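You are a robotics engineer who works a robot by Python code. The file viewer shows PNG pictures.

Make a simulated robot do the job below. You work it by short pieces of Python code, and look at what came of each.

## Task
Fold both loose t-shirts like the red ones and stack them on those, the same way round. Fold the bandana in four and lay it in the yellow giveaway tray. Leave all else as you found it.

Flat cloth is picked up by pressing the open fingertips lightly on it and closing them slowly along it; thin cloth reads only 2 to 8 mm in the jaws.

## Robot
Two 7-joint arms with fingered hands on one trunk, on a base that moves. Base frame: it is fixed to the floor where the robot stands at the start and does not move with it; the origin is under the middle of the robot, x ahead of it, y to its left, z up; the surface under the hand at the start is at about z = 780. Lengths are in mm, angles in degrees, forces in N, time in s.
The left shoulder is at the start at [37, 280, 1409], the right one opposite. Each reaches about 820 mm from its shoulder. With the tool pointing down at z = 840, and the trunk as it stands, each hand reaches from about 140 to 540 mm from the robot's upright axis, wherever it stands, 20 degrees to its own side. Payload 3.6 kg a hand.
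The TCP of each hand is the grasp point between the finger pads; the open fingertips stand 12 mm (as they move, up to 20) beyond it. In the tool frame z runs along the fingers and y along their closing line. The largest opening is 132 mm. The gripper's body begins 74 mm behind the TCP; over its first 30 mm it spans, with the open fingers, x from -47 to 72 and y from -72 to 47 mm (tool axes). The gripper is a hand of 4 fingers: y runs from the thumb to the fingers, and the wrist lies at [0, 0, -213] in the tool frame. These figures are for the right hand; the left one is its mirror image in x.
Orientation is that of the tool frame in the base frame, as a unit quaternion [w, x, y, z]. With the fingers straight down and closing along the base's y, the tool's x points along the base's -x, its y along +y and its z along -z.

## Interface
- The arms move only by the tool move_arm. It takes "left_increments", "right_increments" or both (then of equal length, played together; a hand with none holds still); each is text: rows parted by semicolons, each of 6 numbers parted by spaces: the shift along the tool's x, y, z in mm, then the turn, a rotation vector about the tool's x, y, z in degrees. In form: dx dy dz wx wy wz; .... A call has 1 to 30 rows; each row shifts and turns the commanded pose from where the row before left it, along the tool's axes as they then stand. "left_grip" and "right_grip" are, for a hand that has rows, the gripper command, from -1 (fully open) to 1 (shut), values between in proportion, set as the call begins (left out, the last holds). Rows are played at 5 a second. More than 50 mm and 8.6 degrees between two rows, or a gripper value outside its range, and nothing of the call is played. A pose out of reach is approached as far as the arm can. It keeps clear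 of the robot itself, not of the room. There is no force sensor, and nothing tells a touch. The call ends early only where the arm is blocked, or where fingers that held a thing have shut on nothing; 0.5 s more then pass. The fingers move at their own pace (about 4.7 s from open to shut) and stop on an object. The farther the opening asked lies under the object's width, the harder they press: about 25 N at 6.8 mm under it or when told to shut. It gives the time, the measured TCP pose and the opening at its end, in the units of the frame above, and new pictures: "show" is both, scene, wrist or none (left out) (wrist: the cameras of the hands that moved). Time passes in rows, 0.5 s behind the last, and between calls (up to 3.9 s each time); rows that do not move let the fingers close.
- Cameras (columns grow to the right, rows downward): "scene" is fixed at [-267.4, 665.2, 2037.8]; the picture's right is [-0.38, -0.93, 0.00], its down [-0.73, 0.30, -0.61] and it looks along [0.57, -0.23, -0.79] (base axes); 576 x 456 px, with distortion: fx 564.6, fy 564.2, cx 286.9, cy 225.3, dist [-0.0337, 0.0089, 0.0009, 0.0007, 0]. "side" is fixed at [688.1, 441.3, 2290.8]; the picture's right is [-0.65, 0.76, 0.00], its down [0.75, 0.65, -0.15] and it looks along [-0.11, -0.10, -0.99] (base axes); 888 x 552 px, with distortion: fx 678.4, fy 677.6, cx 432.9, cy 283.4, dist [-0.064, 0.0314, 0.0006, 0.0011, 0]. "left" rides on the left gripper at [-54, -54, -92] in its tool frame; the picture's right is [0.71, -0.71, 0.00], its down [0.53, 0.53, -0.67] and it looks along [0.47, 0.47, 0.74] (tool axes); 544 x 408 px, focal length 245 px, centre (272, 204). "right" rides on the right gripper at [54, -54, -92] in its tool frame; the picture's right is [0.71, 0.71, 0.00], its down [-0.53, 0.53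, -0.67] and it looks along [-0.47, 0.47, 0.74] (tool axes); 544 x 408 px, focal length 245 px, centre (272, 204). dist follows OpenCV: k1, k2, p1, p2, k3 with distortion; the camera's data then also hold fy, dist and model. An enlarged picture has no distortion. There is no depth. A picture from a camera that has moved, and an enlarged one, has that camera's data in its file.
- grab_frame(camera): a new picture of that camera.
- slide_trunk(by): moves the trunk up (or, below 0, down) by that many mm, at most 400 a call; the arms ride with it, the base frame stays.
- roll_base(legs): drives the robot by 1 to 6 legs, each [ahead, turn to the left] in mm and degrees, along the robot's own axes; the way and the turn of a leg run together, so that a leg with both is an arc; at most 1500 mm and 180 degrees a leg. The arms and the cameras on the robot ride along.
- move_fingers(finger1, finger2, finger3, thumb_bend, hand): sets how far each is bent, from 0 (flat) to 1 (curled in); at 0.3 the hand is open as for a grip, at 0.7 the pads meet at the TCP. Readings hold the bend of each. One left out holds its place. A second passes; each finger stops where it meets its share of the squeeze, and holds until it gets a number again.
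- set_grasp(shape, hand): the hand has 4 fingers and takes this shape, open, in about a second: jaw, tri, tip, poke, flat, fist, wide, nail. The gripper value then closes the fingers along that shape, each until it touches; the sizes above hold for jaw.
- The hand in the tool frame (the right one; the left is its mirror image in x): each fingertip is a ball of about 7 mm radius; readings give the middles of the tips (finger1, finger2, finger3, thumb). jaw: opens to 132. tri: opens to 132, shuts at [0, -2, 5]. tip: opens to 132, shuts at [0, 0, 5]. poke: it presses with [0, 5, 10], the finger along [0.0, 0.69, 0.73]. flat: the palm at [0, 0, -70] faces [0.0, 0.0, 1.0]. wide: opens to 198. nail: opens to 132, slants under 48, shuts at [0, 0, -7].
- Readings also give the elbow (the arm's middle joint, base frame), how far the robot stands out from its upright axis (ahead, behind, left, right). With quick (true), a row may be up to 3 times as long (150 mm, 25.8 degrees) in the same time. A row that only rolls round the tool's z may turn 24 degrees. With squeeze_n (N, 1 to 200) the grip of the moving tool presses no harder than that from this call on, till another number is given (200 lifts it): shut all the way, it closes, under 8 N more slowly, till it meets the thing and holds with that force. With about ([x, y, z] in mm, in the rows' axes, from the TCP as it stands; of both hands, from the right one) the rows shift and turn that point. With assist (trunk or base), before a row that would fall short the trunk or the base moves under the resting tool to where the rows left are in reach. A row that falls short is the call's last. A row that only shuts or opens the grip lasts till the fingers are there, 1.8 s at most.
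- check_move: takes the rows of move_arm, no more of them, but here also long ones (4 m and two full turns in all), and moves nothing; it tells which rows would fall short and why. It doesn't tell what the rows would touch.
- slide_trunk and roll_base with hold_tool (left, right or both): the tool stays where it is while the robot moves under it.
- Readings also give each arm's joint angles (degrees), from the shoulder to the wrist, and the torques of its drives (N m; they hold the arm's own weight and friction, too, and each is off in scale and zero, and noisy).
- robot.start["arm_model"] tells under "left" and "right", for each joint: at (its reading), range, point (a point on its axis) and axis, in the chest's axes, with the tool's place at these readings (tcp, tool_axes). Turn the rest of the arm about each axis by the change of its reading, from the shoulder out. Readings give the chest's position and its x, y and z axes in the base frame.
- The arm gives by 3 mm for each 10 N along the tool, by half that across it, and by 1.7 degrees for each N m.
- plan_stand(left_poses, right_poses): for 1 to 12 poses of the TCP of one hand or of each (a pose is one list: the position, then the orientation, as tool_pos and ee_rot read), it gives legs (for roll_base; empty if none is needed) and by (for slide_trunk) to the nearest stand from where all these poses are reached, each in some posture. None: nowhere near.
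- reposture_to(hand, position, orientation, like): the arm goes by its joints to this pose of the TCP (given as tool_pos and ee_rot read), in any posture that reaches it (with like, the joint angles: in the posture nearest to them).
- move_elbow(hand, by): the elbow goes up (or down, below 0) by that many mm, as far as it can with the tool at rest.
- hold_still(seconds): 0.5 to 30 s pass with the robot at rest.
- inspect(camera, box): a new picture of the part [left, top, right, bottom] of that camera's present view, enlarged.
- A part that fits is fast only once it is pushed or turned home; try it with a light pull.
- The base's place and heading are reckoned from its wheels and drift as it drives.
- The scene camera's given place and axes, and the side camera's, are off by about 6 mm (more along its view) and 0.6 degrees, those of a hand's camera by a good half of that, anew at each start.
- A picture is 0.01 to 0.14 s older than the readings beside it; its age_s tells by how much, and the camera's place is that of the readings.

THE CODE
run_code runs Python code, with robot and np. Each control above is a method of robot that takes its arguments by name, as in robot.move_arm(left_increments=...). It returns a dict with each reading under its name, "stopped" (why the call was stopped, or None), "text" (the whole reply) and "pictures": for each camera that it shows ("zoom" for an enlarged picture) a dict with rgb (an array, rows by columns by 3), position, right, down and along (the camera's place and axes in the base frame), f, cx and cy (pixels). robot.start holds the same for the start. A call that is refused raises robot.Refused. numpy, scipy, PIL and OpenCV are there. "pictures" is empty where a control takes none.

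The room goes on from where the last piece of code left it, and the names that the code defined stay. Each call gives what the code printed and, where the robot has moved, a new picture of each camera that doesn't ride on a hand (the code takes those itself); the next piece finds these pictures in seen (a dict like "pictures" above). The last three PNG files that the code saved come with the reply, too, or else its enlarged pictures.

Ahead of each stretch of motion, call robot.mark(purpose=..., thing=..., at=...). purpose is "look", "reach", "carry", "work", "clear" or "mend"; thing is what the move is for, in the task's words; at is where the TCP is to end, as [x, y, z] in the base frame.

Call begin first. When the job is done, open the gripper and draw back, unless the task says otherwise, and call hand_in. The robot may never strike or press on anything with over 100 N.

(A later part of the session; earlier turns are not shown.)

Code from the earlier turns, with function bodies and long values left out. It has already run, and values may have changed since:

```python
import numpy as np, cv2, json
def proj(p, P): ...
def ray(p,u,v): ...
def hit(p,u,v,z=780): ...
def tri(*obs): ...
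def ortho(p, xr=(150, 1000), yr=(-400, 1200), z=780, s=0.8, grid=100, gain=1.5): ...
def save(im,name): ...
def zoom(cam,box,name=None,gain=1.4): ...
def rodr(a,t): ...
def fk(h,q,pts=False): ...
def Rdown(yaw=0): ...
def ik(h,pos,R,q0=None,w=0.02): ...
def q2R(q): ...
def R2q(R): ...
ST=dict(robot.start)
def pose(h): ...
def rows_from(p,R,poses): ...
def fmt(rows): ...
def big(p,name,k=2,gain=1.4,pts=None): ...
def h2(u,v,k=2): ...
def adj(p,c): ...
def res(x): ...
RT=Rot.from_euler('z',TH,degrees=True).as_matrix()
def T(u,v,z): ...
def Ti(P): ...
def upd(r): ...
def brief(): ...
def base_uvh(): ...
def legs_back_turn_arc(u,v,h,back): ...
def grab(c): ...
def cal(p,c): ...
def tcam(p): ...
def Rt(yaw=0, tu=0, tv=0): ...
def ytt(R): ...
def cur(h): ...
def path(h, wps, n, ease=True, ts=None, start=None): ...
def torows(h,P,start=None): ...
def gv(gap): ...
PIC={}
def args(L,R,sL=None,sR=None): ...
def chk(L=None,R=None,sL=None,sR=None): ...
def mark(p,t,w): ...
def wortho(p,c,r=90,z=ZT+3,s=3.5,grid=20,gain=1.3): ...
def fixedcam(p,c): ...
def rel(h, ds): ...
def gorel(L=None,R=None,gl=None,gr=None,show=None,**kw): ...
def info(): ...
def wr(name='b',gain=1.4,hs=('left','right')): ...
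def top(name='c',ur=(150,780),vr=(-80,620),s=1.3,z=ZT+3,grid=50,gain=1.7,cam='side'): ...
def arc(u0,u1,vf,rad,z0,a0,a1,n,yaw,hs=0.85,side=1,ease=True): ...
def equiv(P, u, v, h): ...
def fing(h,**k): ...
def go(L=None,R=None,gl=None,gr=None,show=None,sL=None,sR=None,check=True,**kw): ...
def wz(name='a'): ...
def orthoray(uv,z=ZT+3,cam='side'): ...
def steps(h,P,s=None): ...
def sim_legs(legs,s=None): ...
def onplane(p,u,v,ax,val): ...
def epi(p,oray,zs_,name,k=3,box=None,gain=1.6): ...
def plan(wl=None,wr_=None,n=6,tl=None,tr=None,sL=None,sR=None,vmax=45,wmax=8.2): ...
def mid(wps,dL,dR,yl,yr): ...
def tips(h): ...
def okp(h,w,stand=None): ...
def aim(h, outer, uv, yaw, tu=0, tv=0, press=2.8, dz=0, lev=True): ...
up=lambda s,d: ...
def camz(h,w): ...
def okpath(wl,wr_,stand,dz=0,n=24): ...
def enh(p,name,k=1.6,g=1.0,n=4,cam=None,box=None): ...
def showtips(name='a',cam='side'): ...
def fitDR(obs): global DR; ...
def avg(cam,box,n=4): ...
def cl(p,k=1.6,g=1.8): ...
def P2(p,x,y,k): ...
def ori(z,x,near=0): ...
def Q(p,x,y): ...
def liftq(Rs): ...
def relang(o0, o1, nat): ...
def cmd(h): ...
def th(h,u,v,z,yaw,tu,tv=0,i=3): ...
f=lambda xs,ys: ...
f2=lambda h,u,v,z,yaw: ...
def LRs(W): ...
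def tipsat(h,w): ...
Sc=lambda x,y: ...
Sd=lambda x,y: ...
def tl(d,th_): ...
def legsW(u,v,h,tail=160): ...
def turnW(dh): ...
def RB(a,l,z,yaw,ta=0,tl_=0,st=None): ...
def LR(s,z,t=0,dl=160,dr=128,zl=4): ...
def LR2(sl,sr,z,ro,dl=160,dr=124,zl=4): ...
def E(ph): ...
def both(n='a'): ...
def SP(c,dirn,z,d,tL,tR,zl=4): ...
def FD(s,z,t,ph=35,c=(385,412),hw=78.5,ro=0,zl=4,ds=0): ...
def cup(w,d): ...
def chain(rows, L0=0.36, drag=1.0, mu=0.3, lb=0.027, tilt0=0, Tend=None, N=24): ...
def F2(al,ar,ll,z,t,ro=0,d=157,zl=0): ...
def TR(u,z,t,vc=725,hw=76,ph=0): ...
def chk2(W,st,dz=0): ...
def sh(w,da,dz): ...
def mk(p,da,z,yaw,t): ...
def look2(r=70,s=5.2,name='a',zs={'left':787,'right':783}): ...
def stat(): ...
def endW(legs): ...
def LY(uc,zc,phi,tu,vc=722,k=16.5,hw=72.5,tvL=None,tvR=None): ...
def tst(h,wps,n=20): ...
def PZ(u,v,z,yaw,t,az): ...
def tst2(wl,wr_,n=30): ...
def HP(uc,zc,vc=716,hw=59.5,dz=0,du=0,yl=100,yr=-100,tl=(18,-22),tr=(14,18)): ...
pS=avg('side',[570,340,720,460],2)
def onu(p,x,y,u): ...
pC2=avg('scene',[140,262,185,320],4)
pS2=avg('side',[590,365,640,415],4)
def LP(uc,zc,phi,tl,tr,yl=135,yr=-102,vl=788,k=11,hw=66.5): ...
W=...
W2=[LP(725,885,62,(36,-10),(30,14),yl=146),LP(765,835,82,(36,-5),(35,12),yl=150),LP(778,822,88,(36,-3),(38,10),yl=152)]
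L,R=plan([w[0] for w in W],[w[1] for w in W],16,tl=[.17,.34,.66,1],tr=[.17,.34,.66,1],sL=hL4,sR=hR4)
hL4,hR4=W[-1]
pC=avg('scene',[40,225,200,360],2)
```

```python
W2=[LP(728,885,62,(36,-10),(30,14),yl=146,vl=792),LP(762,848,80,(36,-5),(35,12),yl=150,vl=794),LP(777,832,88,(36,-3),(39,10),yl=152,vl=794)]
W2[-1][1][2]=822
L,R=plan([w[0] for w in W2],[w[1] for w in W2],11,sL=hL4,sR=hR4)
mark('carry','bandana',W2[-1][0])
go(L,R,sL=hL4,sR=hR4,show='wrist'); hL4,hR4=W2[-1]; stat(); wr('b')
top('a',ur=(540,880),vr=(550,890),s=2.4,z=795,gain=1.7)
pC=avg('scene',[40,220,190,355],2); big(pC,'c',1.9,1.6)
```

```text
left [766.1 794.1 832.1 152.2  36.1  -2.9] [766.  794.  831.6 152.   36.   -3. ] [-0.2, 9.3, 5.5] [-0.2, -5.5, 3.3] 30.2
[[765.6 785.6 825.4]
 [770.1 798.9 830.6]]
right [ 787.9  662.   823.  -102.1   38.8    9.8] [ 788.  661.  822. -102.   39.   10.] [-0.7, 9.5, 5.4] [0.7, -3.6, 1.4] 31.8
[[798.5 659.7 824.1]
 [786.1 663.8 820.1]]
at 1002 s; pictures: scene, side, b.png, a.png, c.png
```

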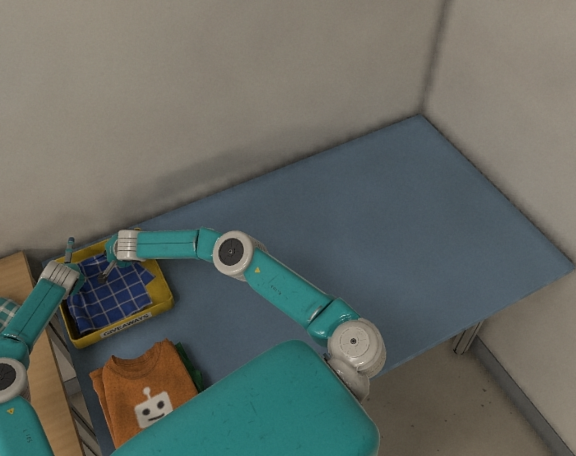

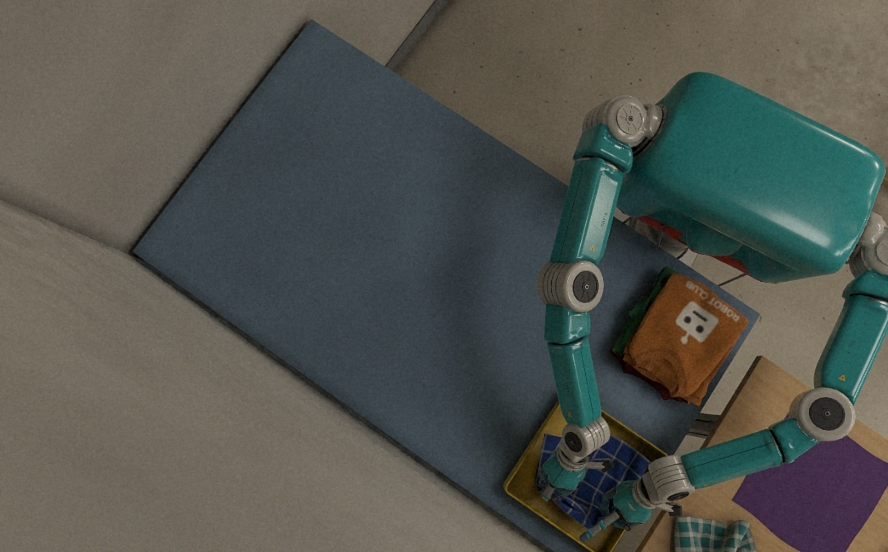

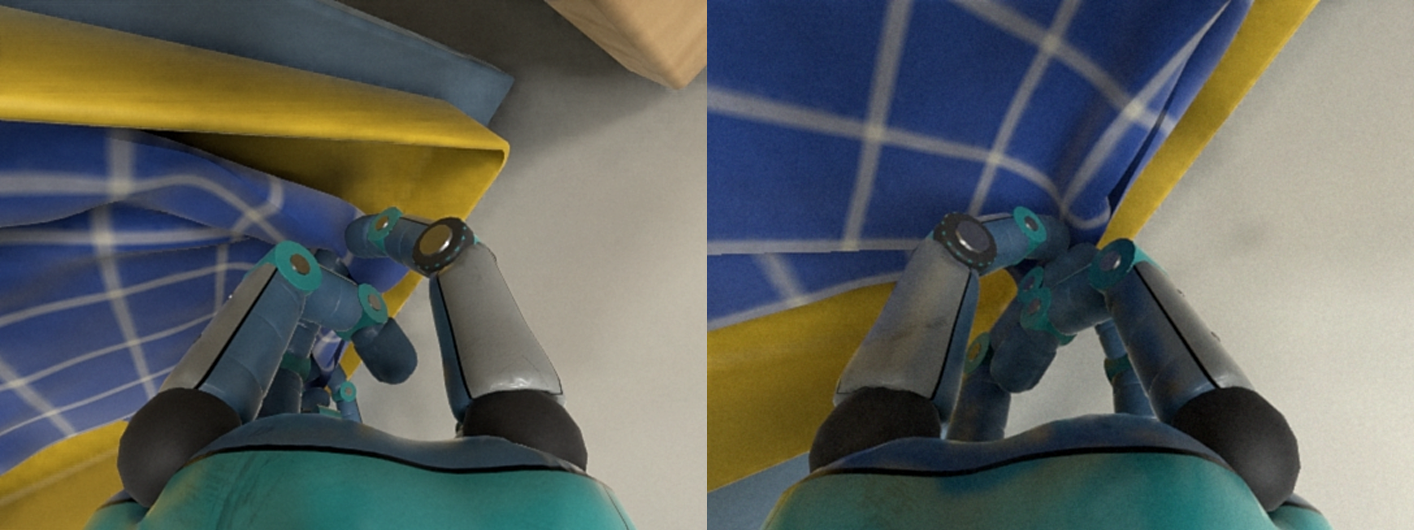

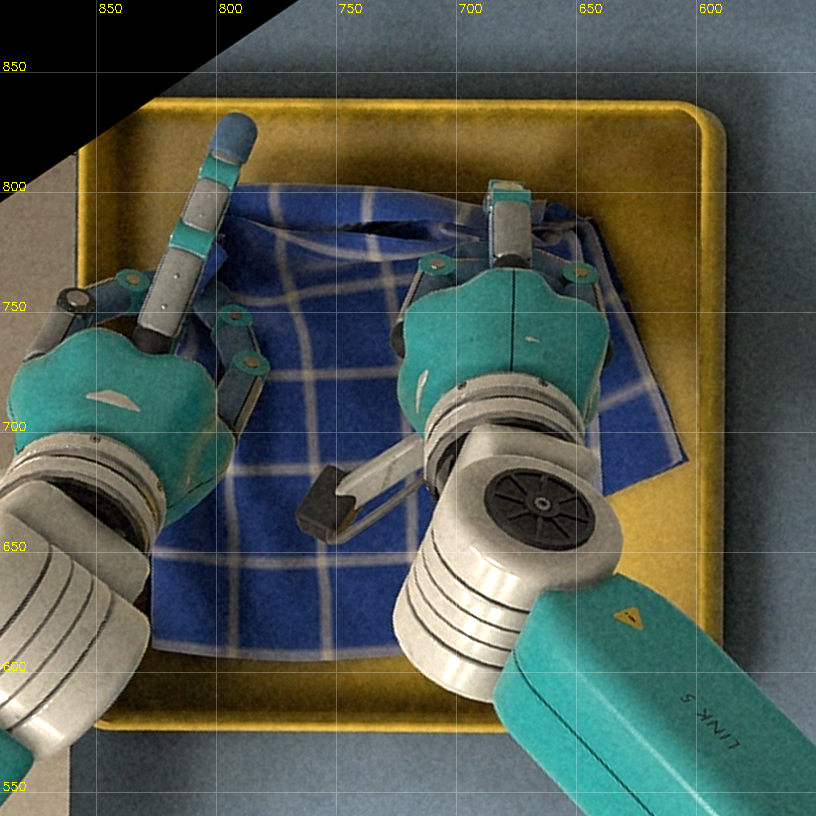

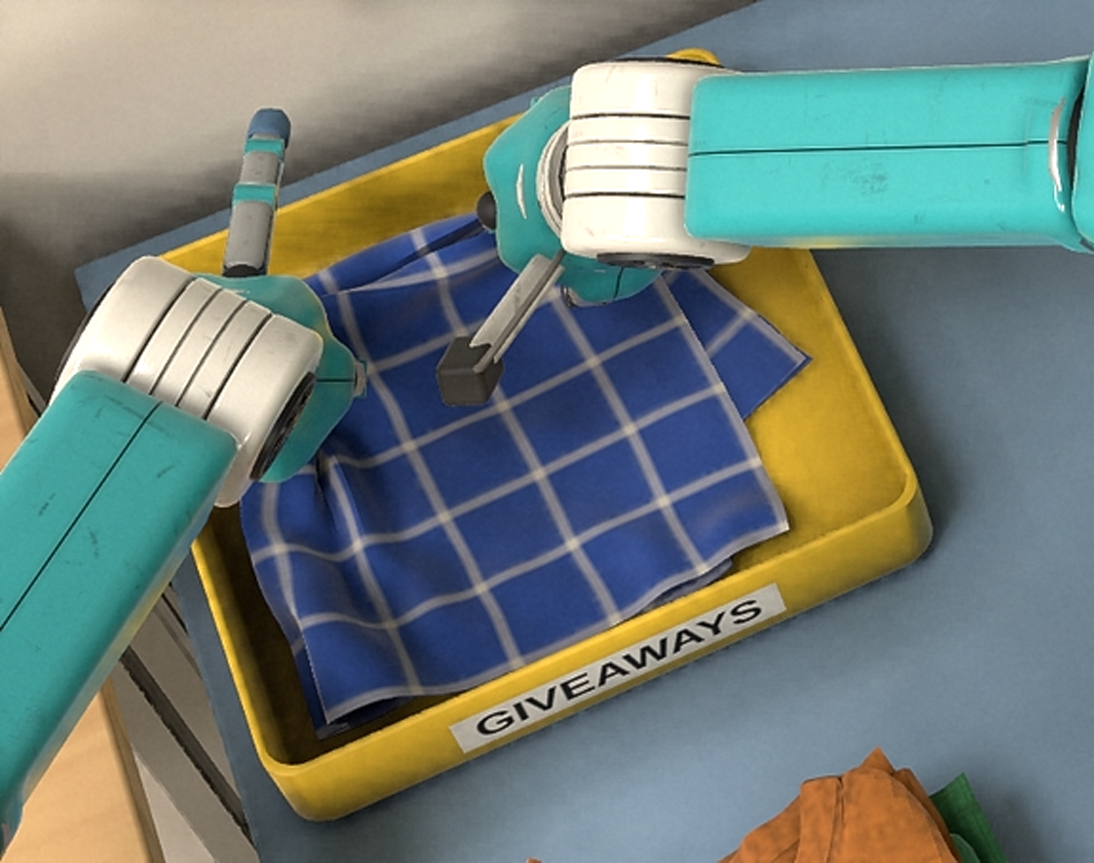

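```python
w1=list(hR4); w1[0]+=4; w1[2]=812
mark('clear','bandana',w1)
_,R=plan(None,[w1],2,sR=hR4); go(None,R,sR=hR4); hR4=w1
fing('right',finger2=0.53,thumb_bend=0.66)
wr_=PZ(690,690,905,-90,38,85)
print(tst2(None,[PZ(790,660,850,-100,42,22),wr_]))
mark('reach','bandana',wr_)
_,R=plan(None,[PZ(785,658,850,-100,41,22),wr_],10,sR=hR4); go(None,R,sR=hR4); hR4=wr_
fing('right',finger3=0.0,finger2=0.6,thumb_bend=0.6); stat()
top('a',ur=(540,880),vr=(550,890),s=2.4,z=795,gain=1.7)
pC=avg('scene',[40,220,190,355],2); big(pC,'c',1.9,1.6)
PIC['right']=grab('right'); PIC['left']=grab('left'); wr('b')
```

```text
right [1.0, 0.54, 0.88, 0.67] [[-16.9, -0.1, -42.4], [-0.6, 33.7, 4.7], [12.1, 0.0, -20.6], [-0.6, -7.4, -0.5]]
ok
right [1.0, 0.6, 0.61, 0.6] [[-17.5, 0.7, -38.4], [0.1, 23.2, 4.7], [-20.9, -0.2, 5.2], [0.2, -21.2, 3.9]]
left [766.  794.2 832.  152.2  36.1  -2.9] [766.  794.  831.6 152.   36.   -3. ] [-0.4, 9.3, 4.6] [-0.2, -5.5, 3.3] 30.1
[[764.8 785.9 825.9]
 [770.  799.  830.5]]
right [690.  690.4 905.9 -90.    3.5  38.2] [690.  690.  905.  -90.    3.3  37.9] [0.1, 23.2, 4.7] [0.2, -21.2, 3.9] 36.2
[[713.4 692.9 903.6]
 [669.  693.4 901.8]]
at 1008 s; pictures: scene, side, a.png, c.png, b.png
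```

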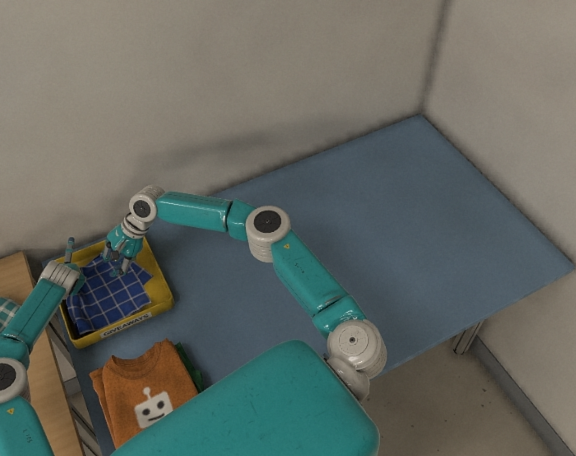

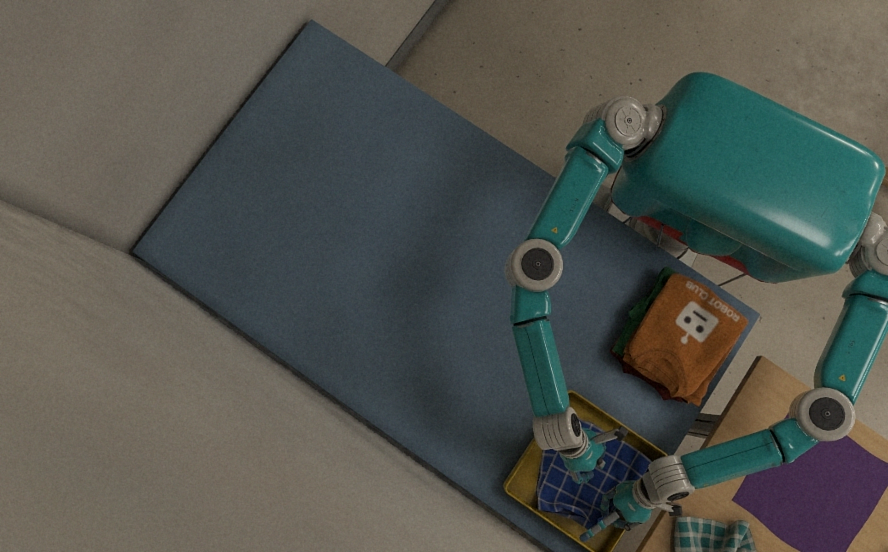

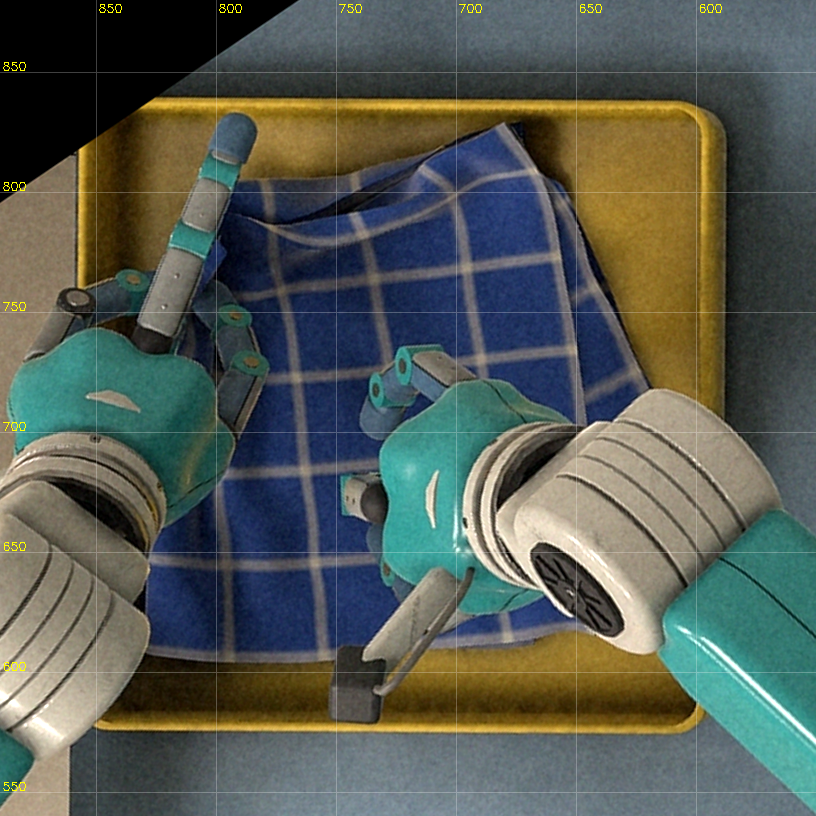

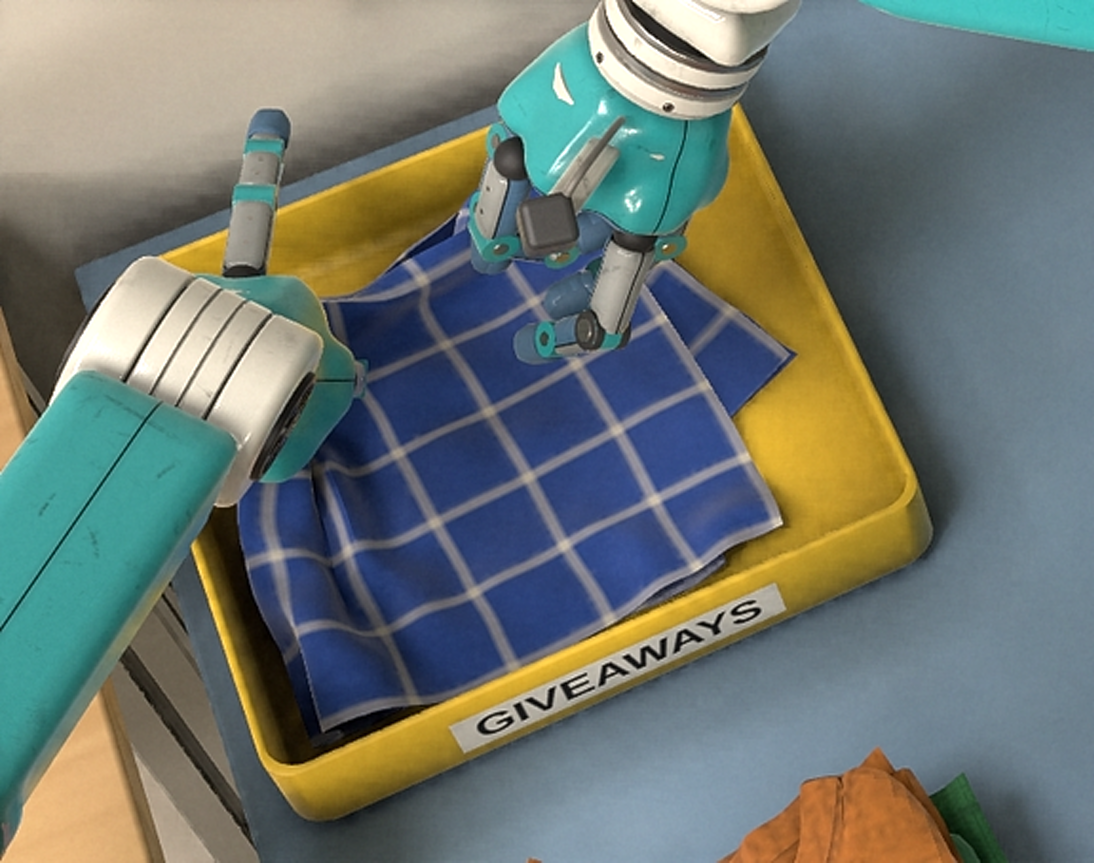

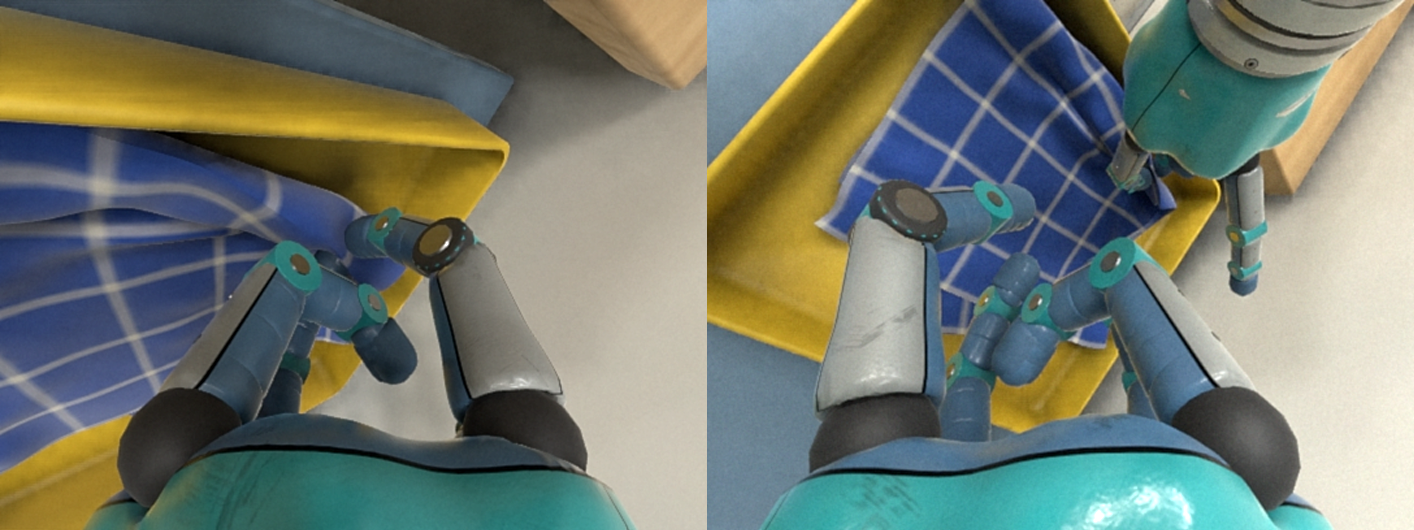

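```python
print(hit(pC,795/1.9,352/1.9,786),hit(pC,735/1.9,415/1.9,786),hit(pC,782/1.9,525/1.9,790),hit(pC,690/1.9,355/1.9,790))
T3=np.array([-98.3,-0.5,-10.5])
def PK(u,v,z,yaw=-90,tu=3,tv=38,t=T3):
    o=(RT.T@Rt(yaw,tu,tv))@t; return [u-o[0],v-o[1],z-o[2],yaw,tu,tv]
robot.hold_still(seconds=0.5)
wr_=PK(702,618,812); print(np.round(wr_,0),tst2(None,[wr_,PK(702,618,790),PK(640,635,790)]))
mark('reach','bandana',wr_)
_,R=plan(None,[wr_],6,sR=hR4); go(None,R,sR=hR4); hR4=wr_
print(ST['right_bend'],ST['right_fingertips'],np.round(tips('right'),1))
pC=avg('scene',[115,245,185,320],3); im=big(pC,None,1.9,1.6); q=proj(pC,np.array([tips('right')[2],[*tips('right')[2][:2],786]]))*1.9
im=np.ascontiguousarray(im)
for a in q: cv2.circle(im,(int(a[0]),int(a[1])),5,(255,0,0),-1)
save(im,'a')
pS=avg('side',[520,410,620,520],2); big(pS,'b',1.3,1.9)
```

```text
[690.84 616.38 786.  ] [673.45 648.59 786.  ] [612.45 649.26 790.  ] [707.39 655.42 790.  ]
[701. 702. 864. -90.   3.  38.] ok
[1.0, 0.6, 0.01, 0.6] [[-17.5, 0.7, -38.4], [0.1, 23.2, 4.7], [-97.8, -0.4, -9.9], [-0.2, -24.5, 5.4]] [[700.4 665.  883.8]
 [724.7 705.1 862.1]
 [701.8 619.8 811.5]
 [677.1 706.2 859.1]]
at 1010 s; pictures: scene, side, a.png, b.png
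```

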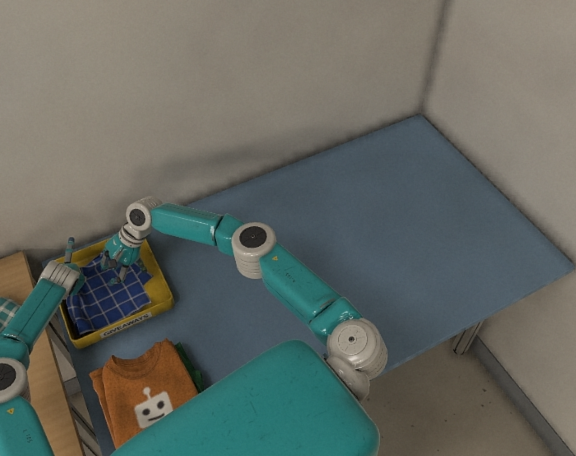

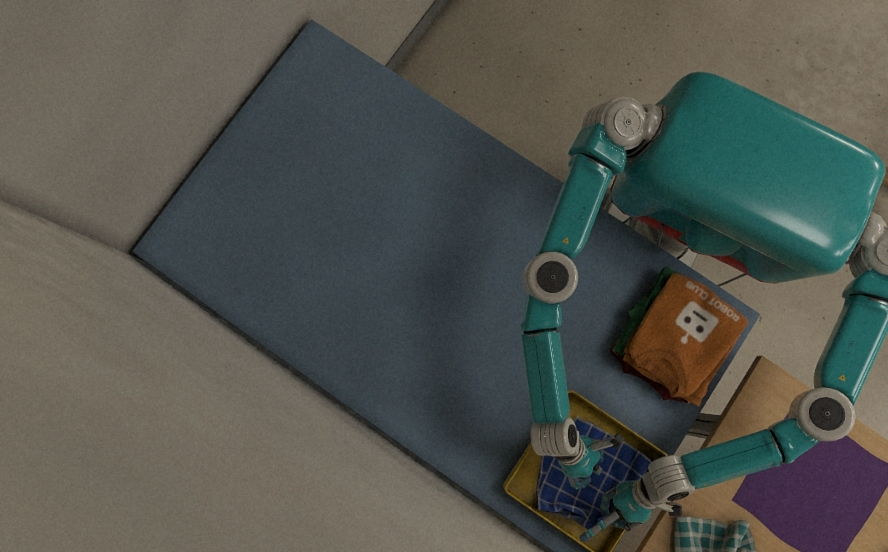

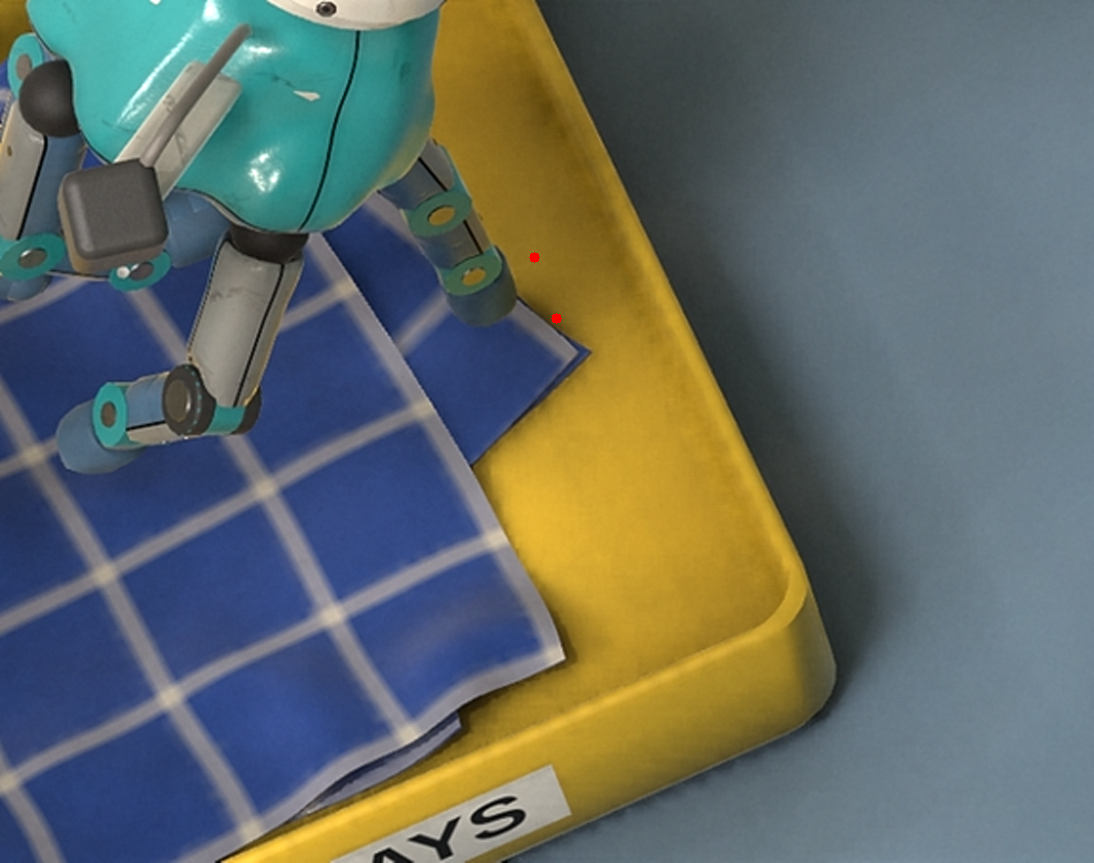

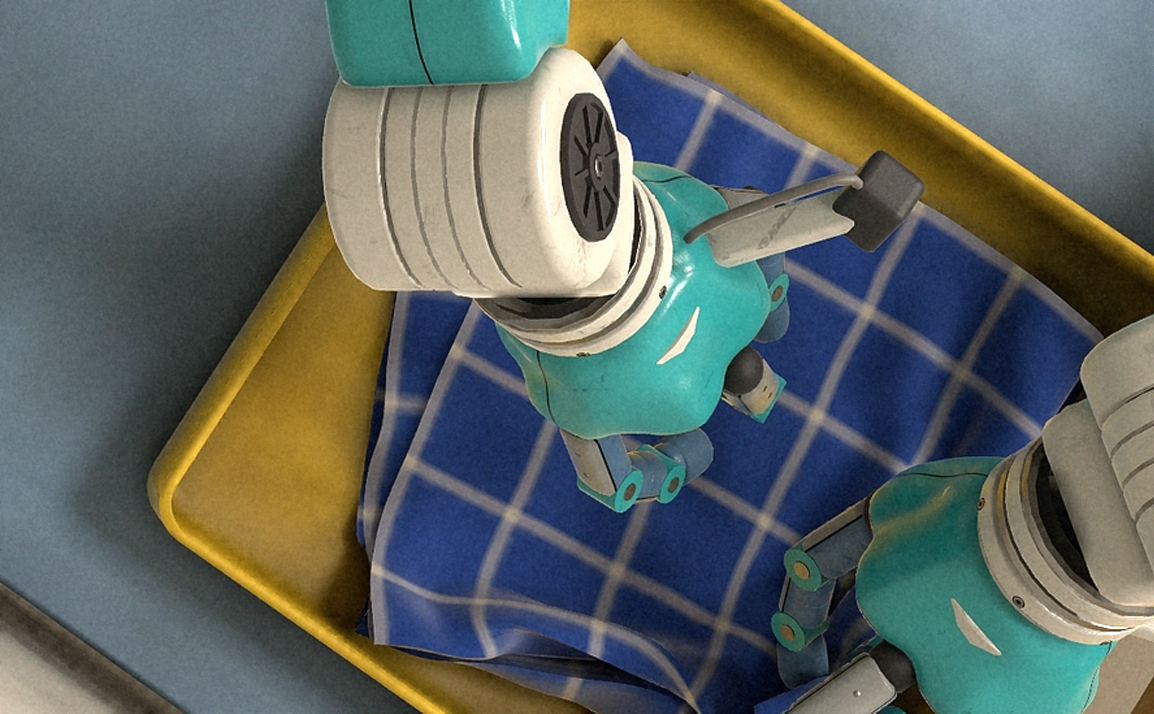

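```python
T3=np.array(ST['right_fingertips'][2])
wr_=PK(701,612,789.3,t=T3)
mark('work','bandana',wr_)
_,R=plan(None,[PK(701,612,797,t=T3),wr_],4,tr=[.5,1],sR=hR4); go(None,R,sR=hR4); hR4=wr_
print(np.round(tips('right')[2],1),np.round(cur('right'),1),np.round(wr_,1),ST['right_fingertips'][2])
pC=avg('scene',[115,245,185,320],2); big(pC,'a',1.5,1.6)
```

```text
[700.9 611.2 790.7] [699.8 695.9 842.2 -90.2   3.   38.3] [700.2 695.2 841.7 -90.    3.   38. ] [-98.4, 0.3, -12.1]
at 1011 s; pictures: scene, side, a.png
```

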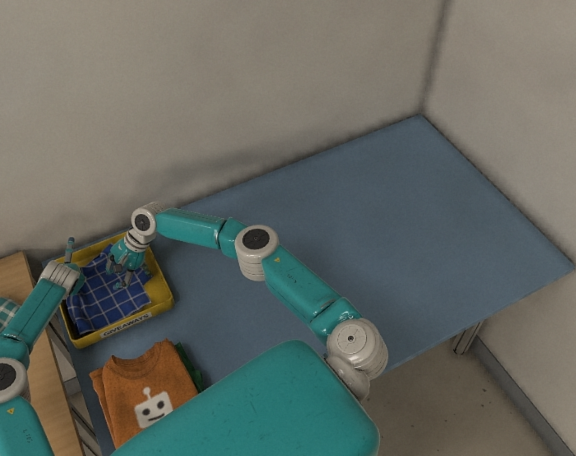

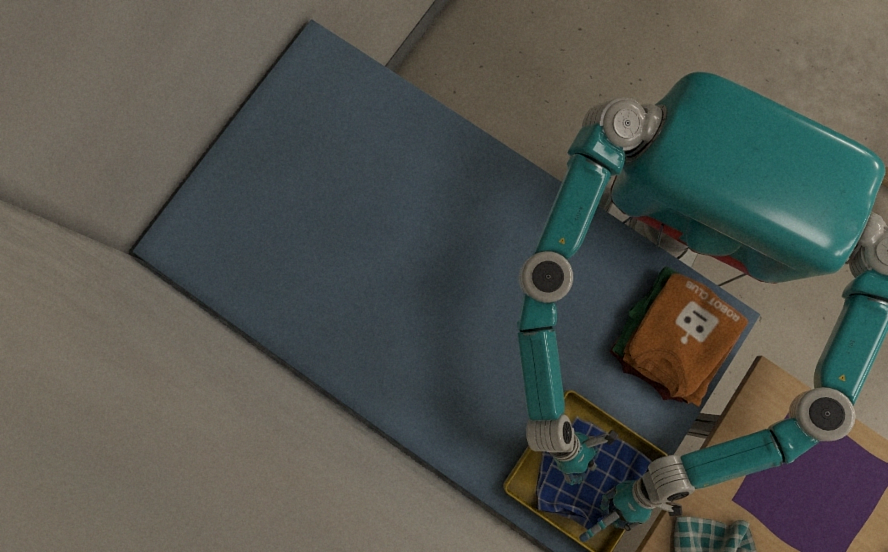

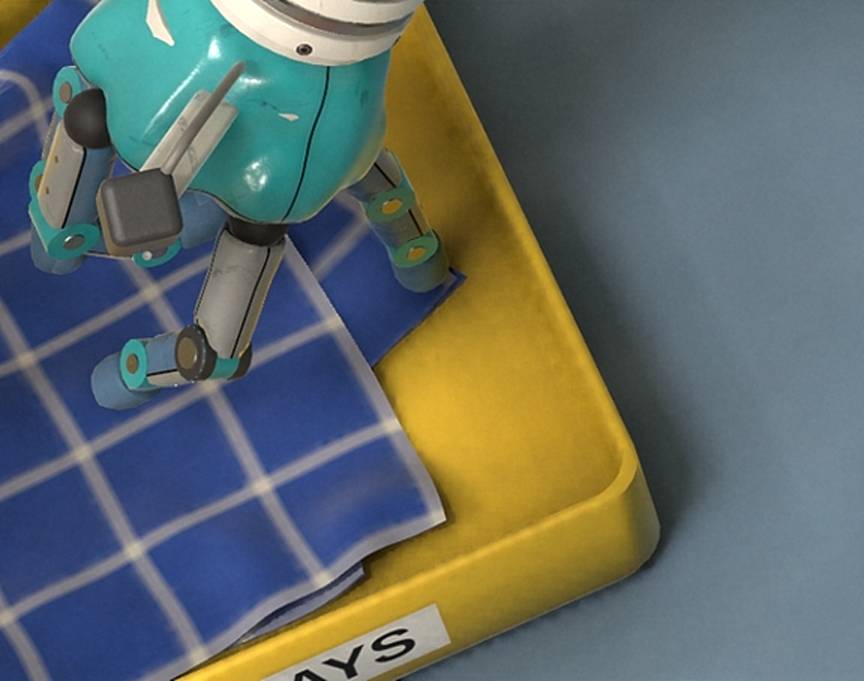

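```python
wr_=PK(667,619,788.8,t=T3)
mark('work','bandana',PK(636,626,789,t=T3))
_,R=plan(None,[wr_],6,sR=hR4); go(None,R,sR=hR4); hR4=wr_
print(np.round(tips('right')[2],1),np.round(cur('right'),1),np.round(wr_,1),ST['right_fingertips'][2])
pC=avg('scene',[40,220,190,355],2); big(pC,'c',1.9,1.6)
top('a',ur=(540,880),vr=(550,890),s=2.4,z=795,gain=1.7)
```

```text
[666.8 617.7 790.4] [665.7 702.5 841.9 -90.2   3.   38.3] [666.2 702.2 841.2 -90.    3.   38. ] [-98.4, 0.3, -12.1]
at 1013 s; pictures: scene, side, c.png, a.png
```

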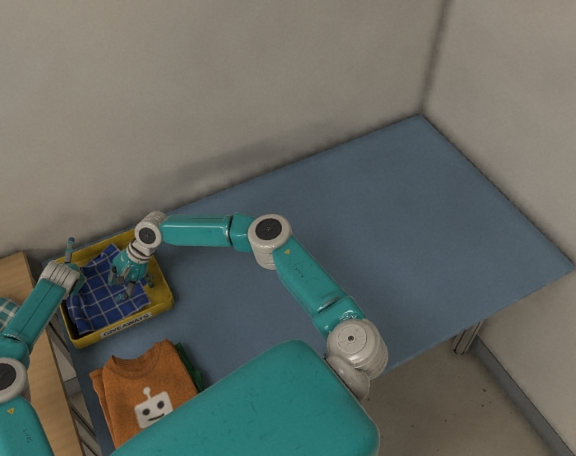

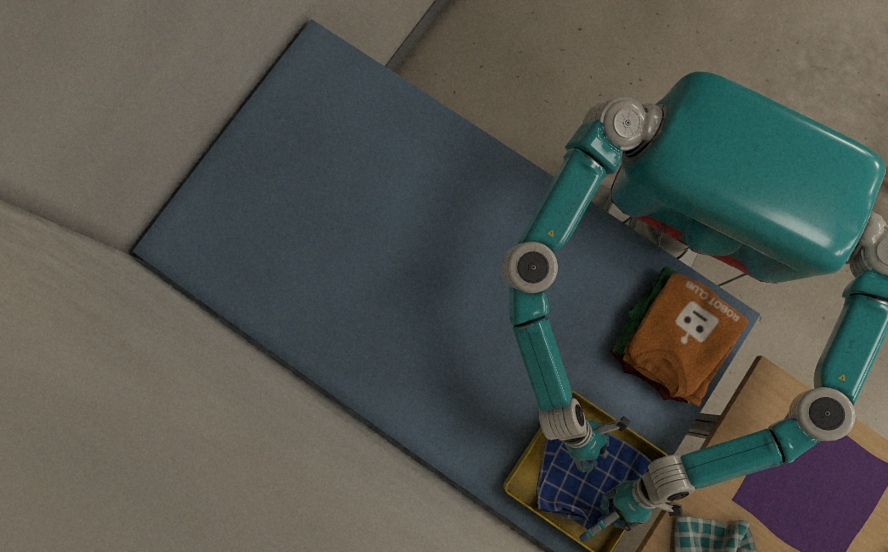

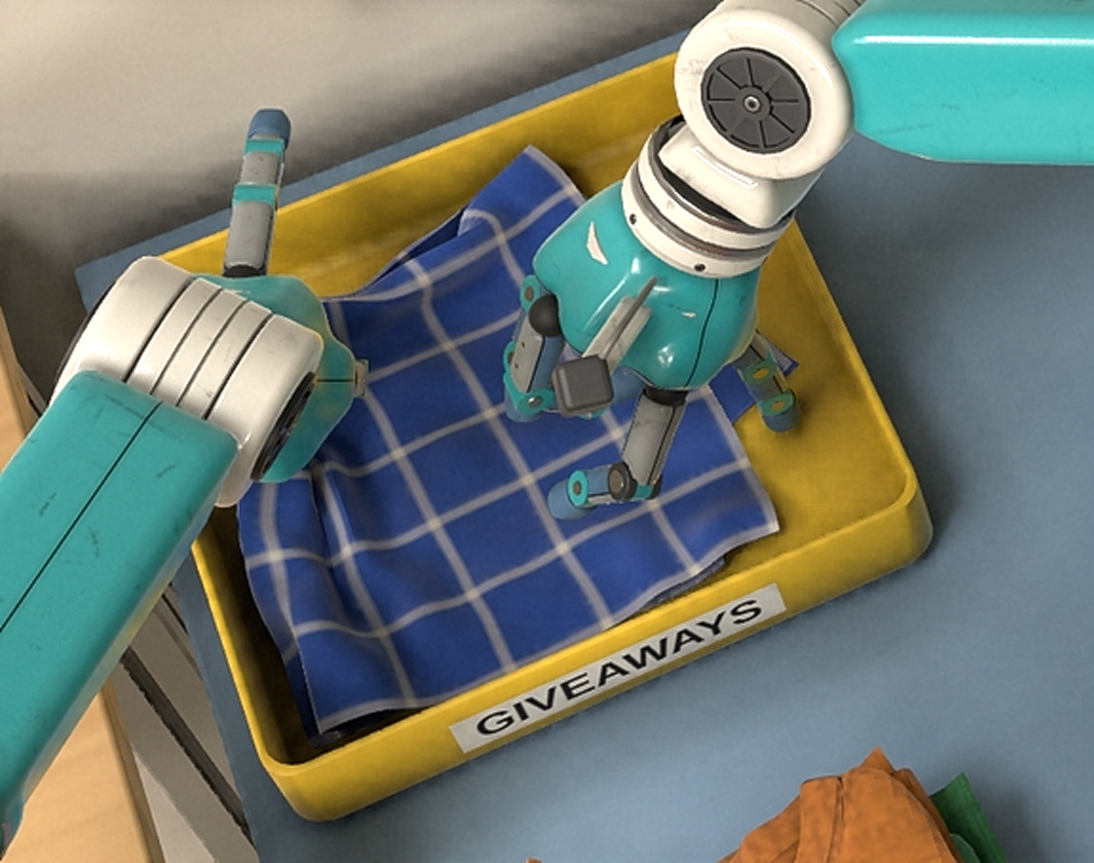

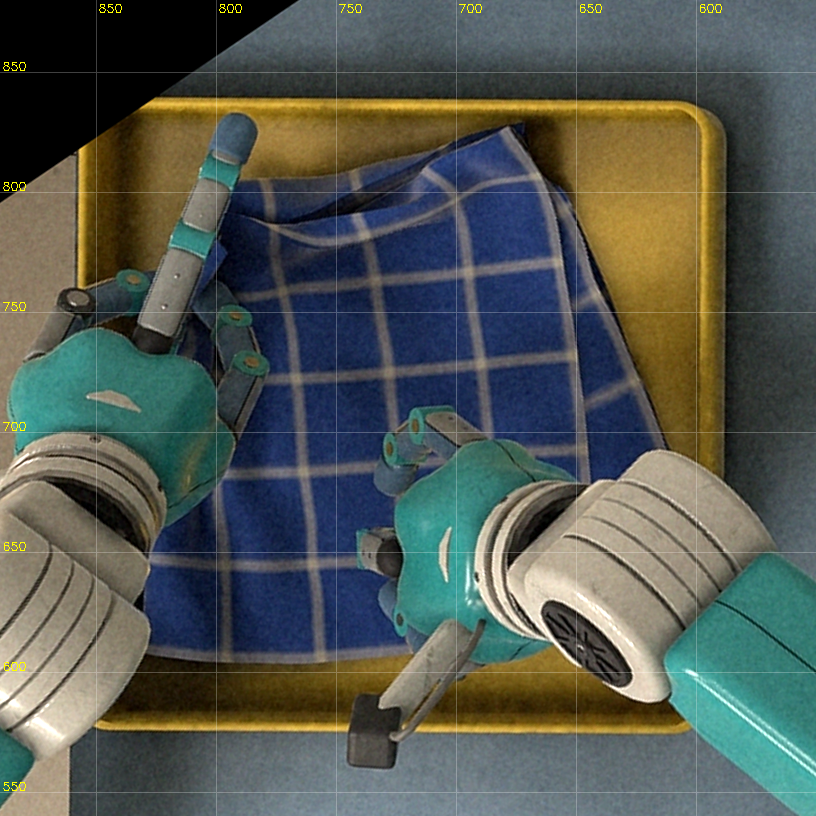

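```python
T3=np.array(ST['right_fingertips'][2])
wr_=PK(702,613,787.0,t=T3)
mark('mend','bandana',wr_)
_,R=plan(None,[PK(676,617,800,t=T3),PK(700,613,799,t=T3),PK(702,613,793,t=T3),wr_],7,tr=[.25,.55,.75,1],sR=hR4); go(None,R,sR=hR4); hR4=wr_
print(np.round(tips('right')[2],1),np.round(cur('right'),1),np.round(wr_,1),ST['right_fingertips'][2],ST['right_joint torques'])
pC=avg('scene',[130,262,170,305],2); big(pC,'a',1.5,1.6)
```

```text
[701.4 614.  789.9] [700.8 698.2 840.7 -90.2   3.1  37.8] [700.6 698.  838.  -90.    3.   38. ] [-97.7, -0.2, -11.4] [15.57, 2.97, 2.85, -0.1, 0.21, 0.06, 0.0]
at 1015 s; pictures: scene, side, a.png
```

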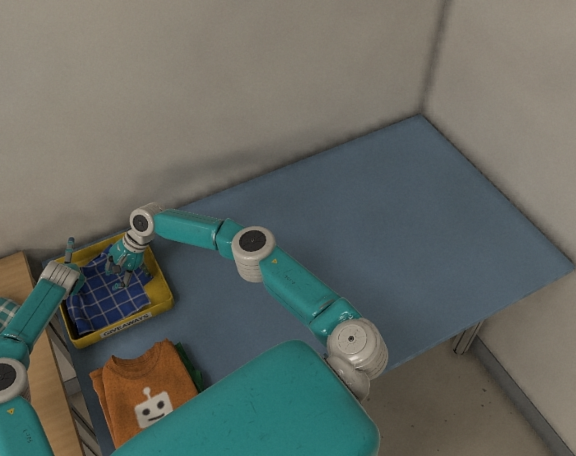

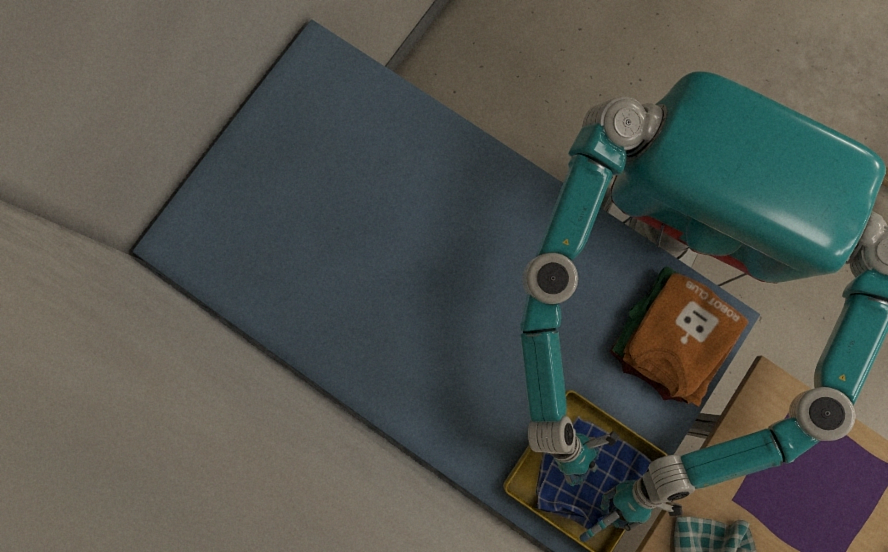

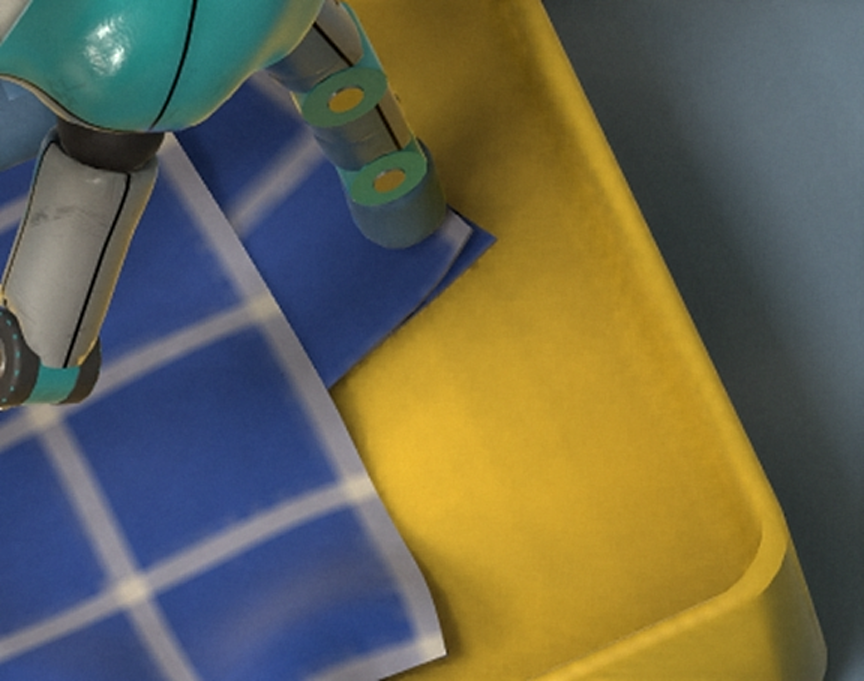

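```python
wr_=PK(671,620,787.6,t=T3)
mark('work','bandana',PK(638,626,788,t=T3))
_,R=plan(None,[PK(698,614,787.6,t=T3),wr_],6,sR=hR4); go(None,R,sR=hR4); hR4=wr_
print(np.round(tips('right')[2],1),np.round(cur('right'),1),np.round(wr_,1),ST['right_fingertips'][2])
pC=avg('scene',[40,220,190,355],2); big(pC,'c',1.9,1.6)
top('a',ur=(540,880),vr=(550,890),s=2.4,z=795,gain=1.7)
```

```text
[670.5 621.  789.4] [669.6 705.1 840.5 -90.1   3.   37.9] [669.6 705.  838.6 -90.    3.   38. ] [-97.8, 0.0, -11.3]
at 1016 s; pictures: scene, side, c.png, a.png
```

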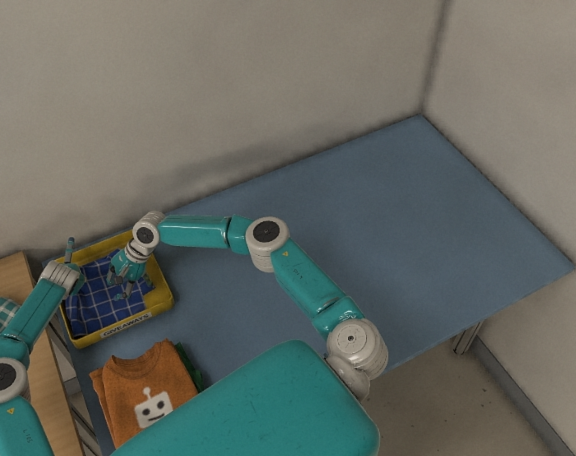

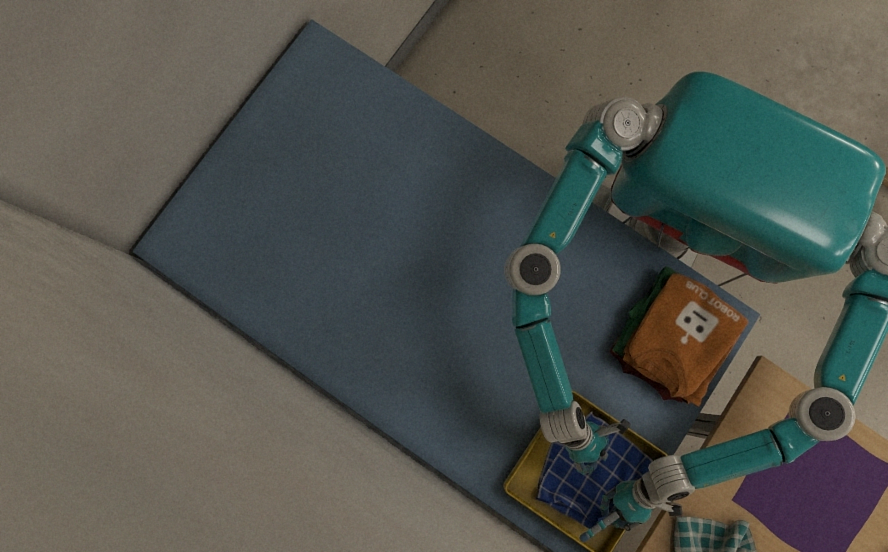

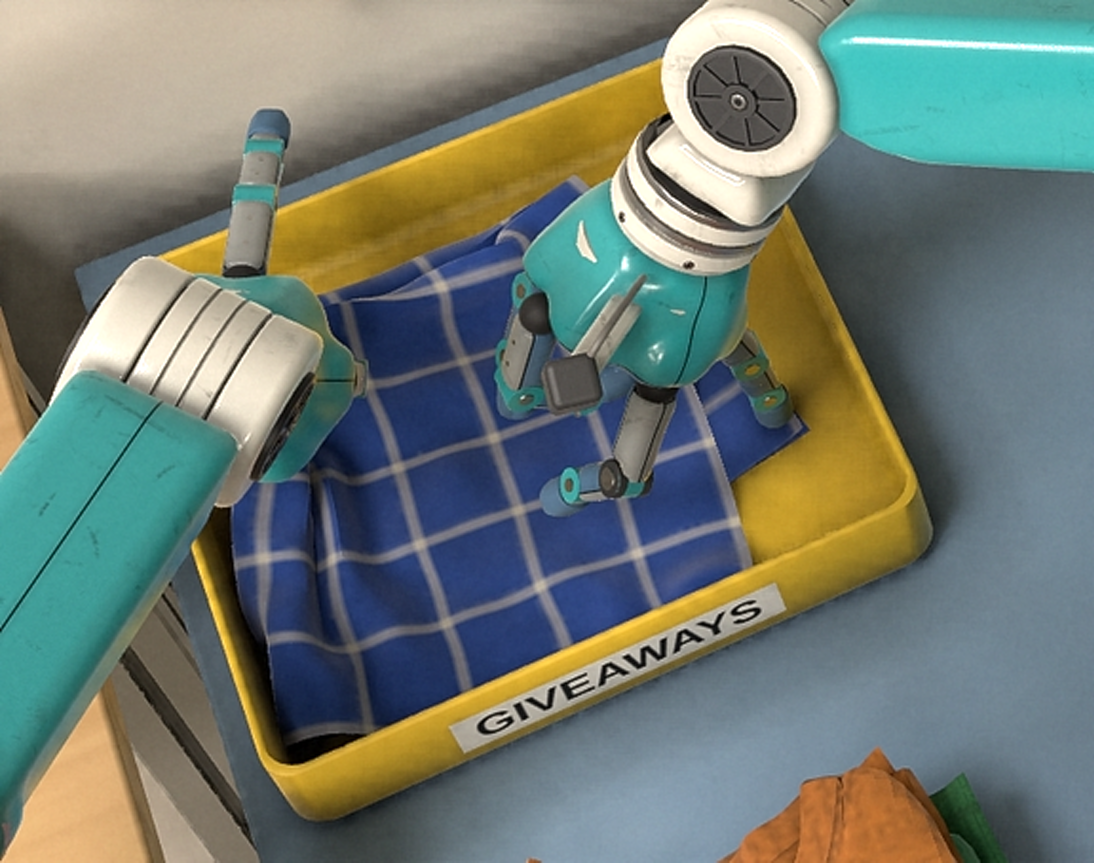

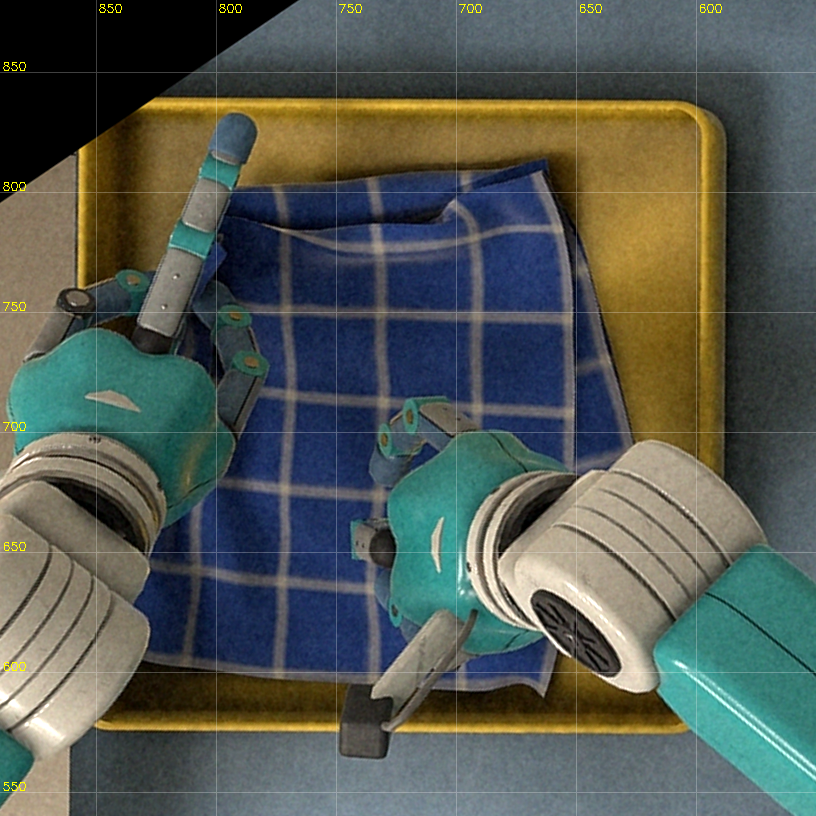

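```python
wr_=PK(645,636,787.6,t=T3)
_,R=plan(None,[wr_],6,sR=hR4); go(None,R,sR=hR4); hR4=wr_
print(np.round(tips('right')[2],1),np.round(cur('right'),1),np.round(wr_,1),ST['right_fingertips'][2])
pC=avg('scene',[40,220,190,355],2); big(pC,'c',1.9,1.6)
top('a',ur=(540,880),vr=(550,890),s=2.4,z=795,gain=1.7)
PIC['right']=grab('right'); PIC['left']=grab('left'); wr('b')
```

```text
[645.  637.2 789.4] [644.  721.3 840.5 -90.1   3.   37.9] [643.6 721.  838.6 -90.    3.   38. ] [-97.8, 0.0, -11.3]
at 1018 s; pictures: scene, side, c.png, a.png, b.png
```

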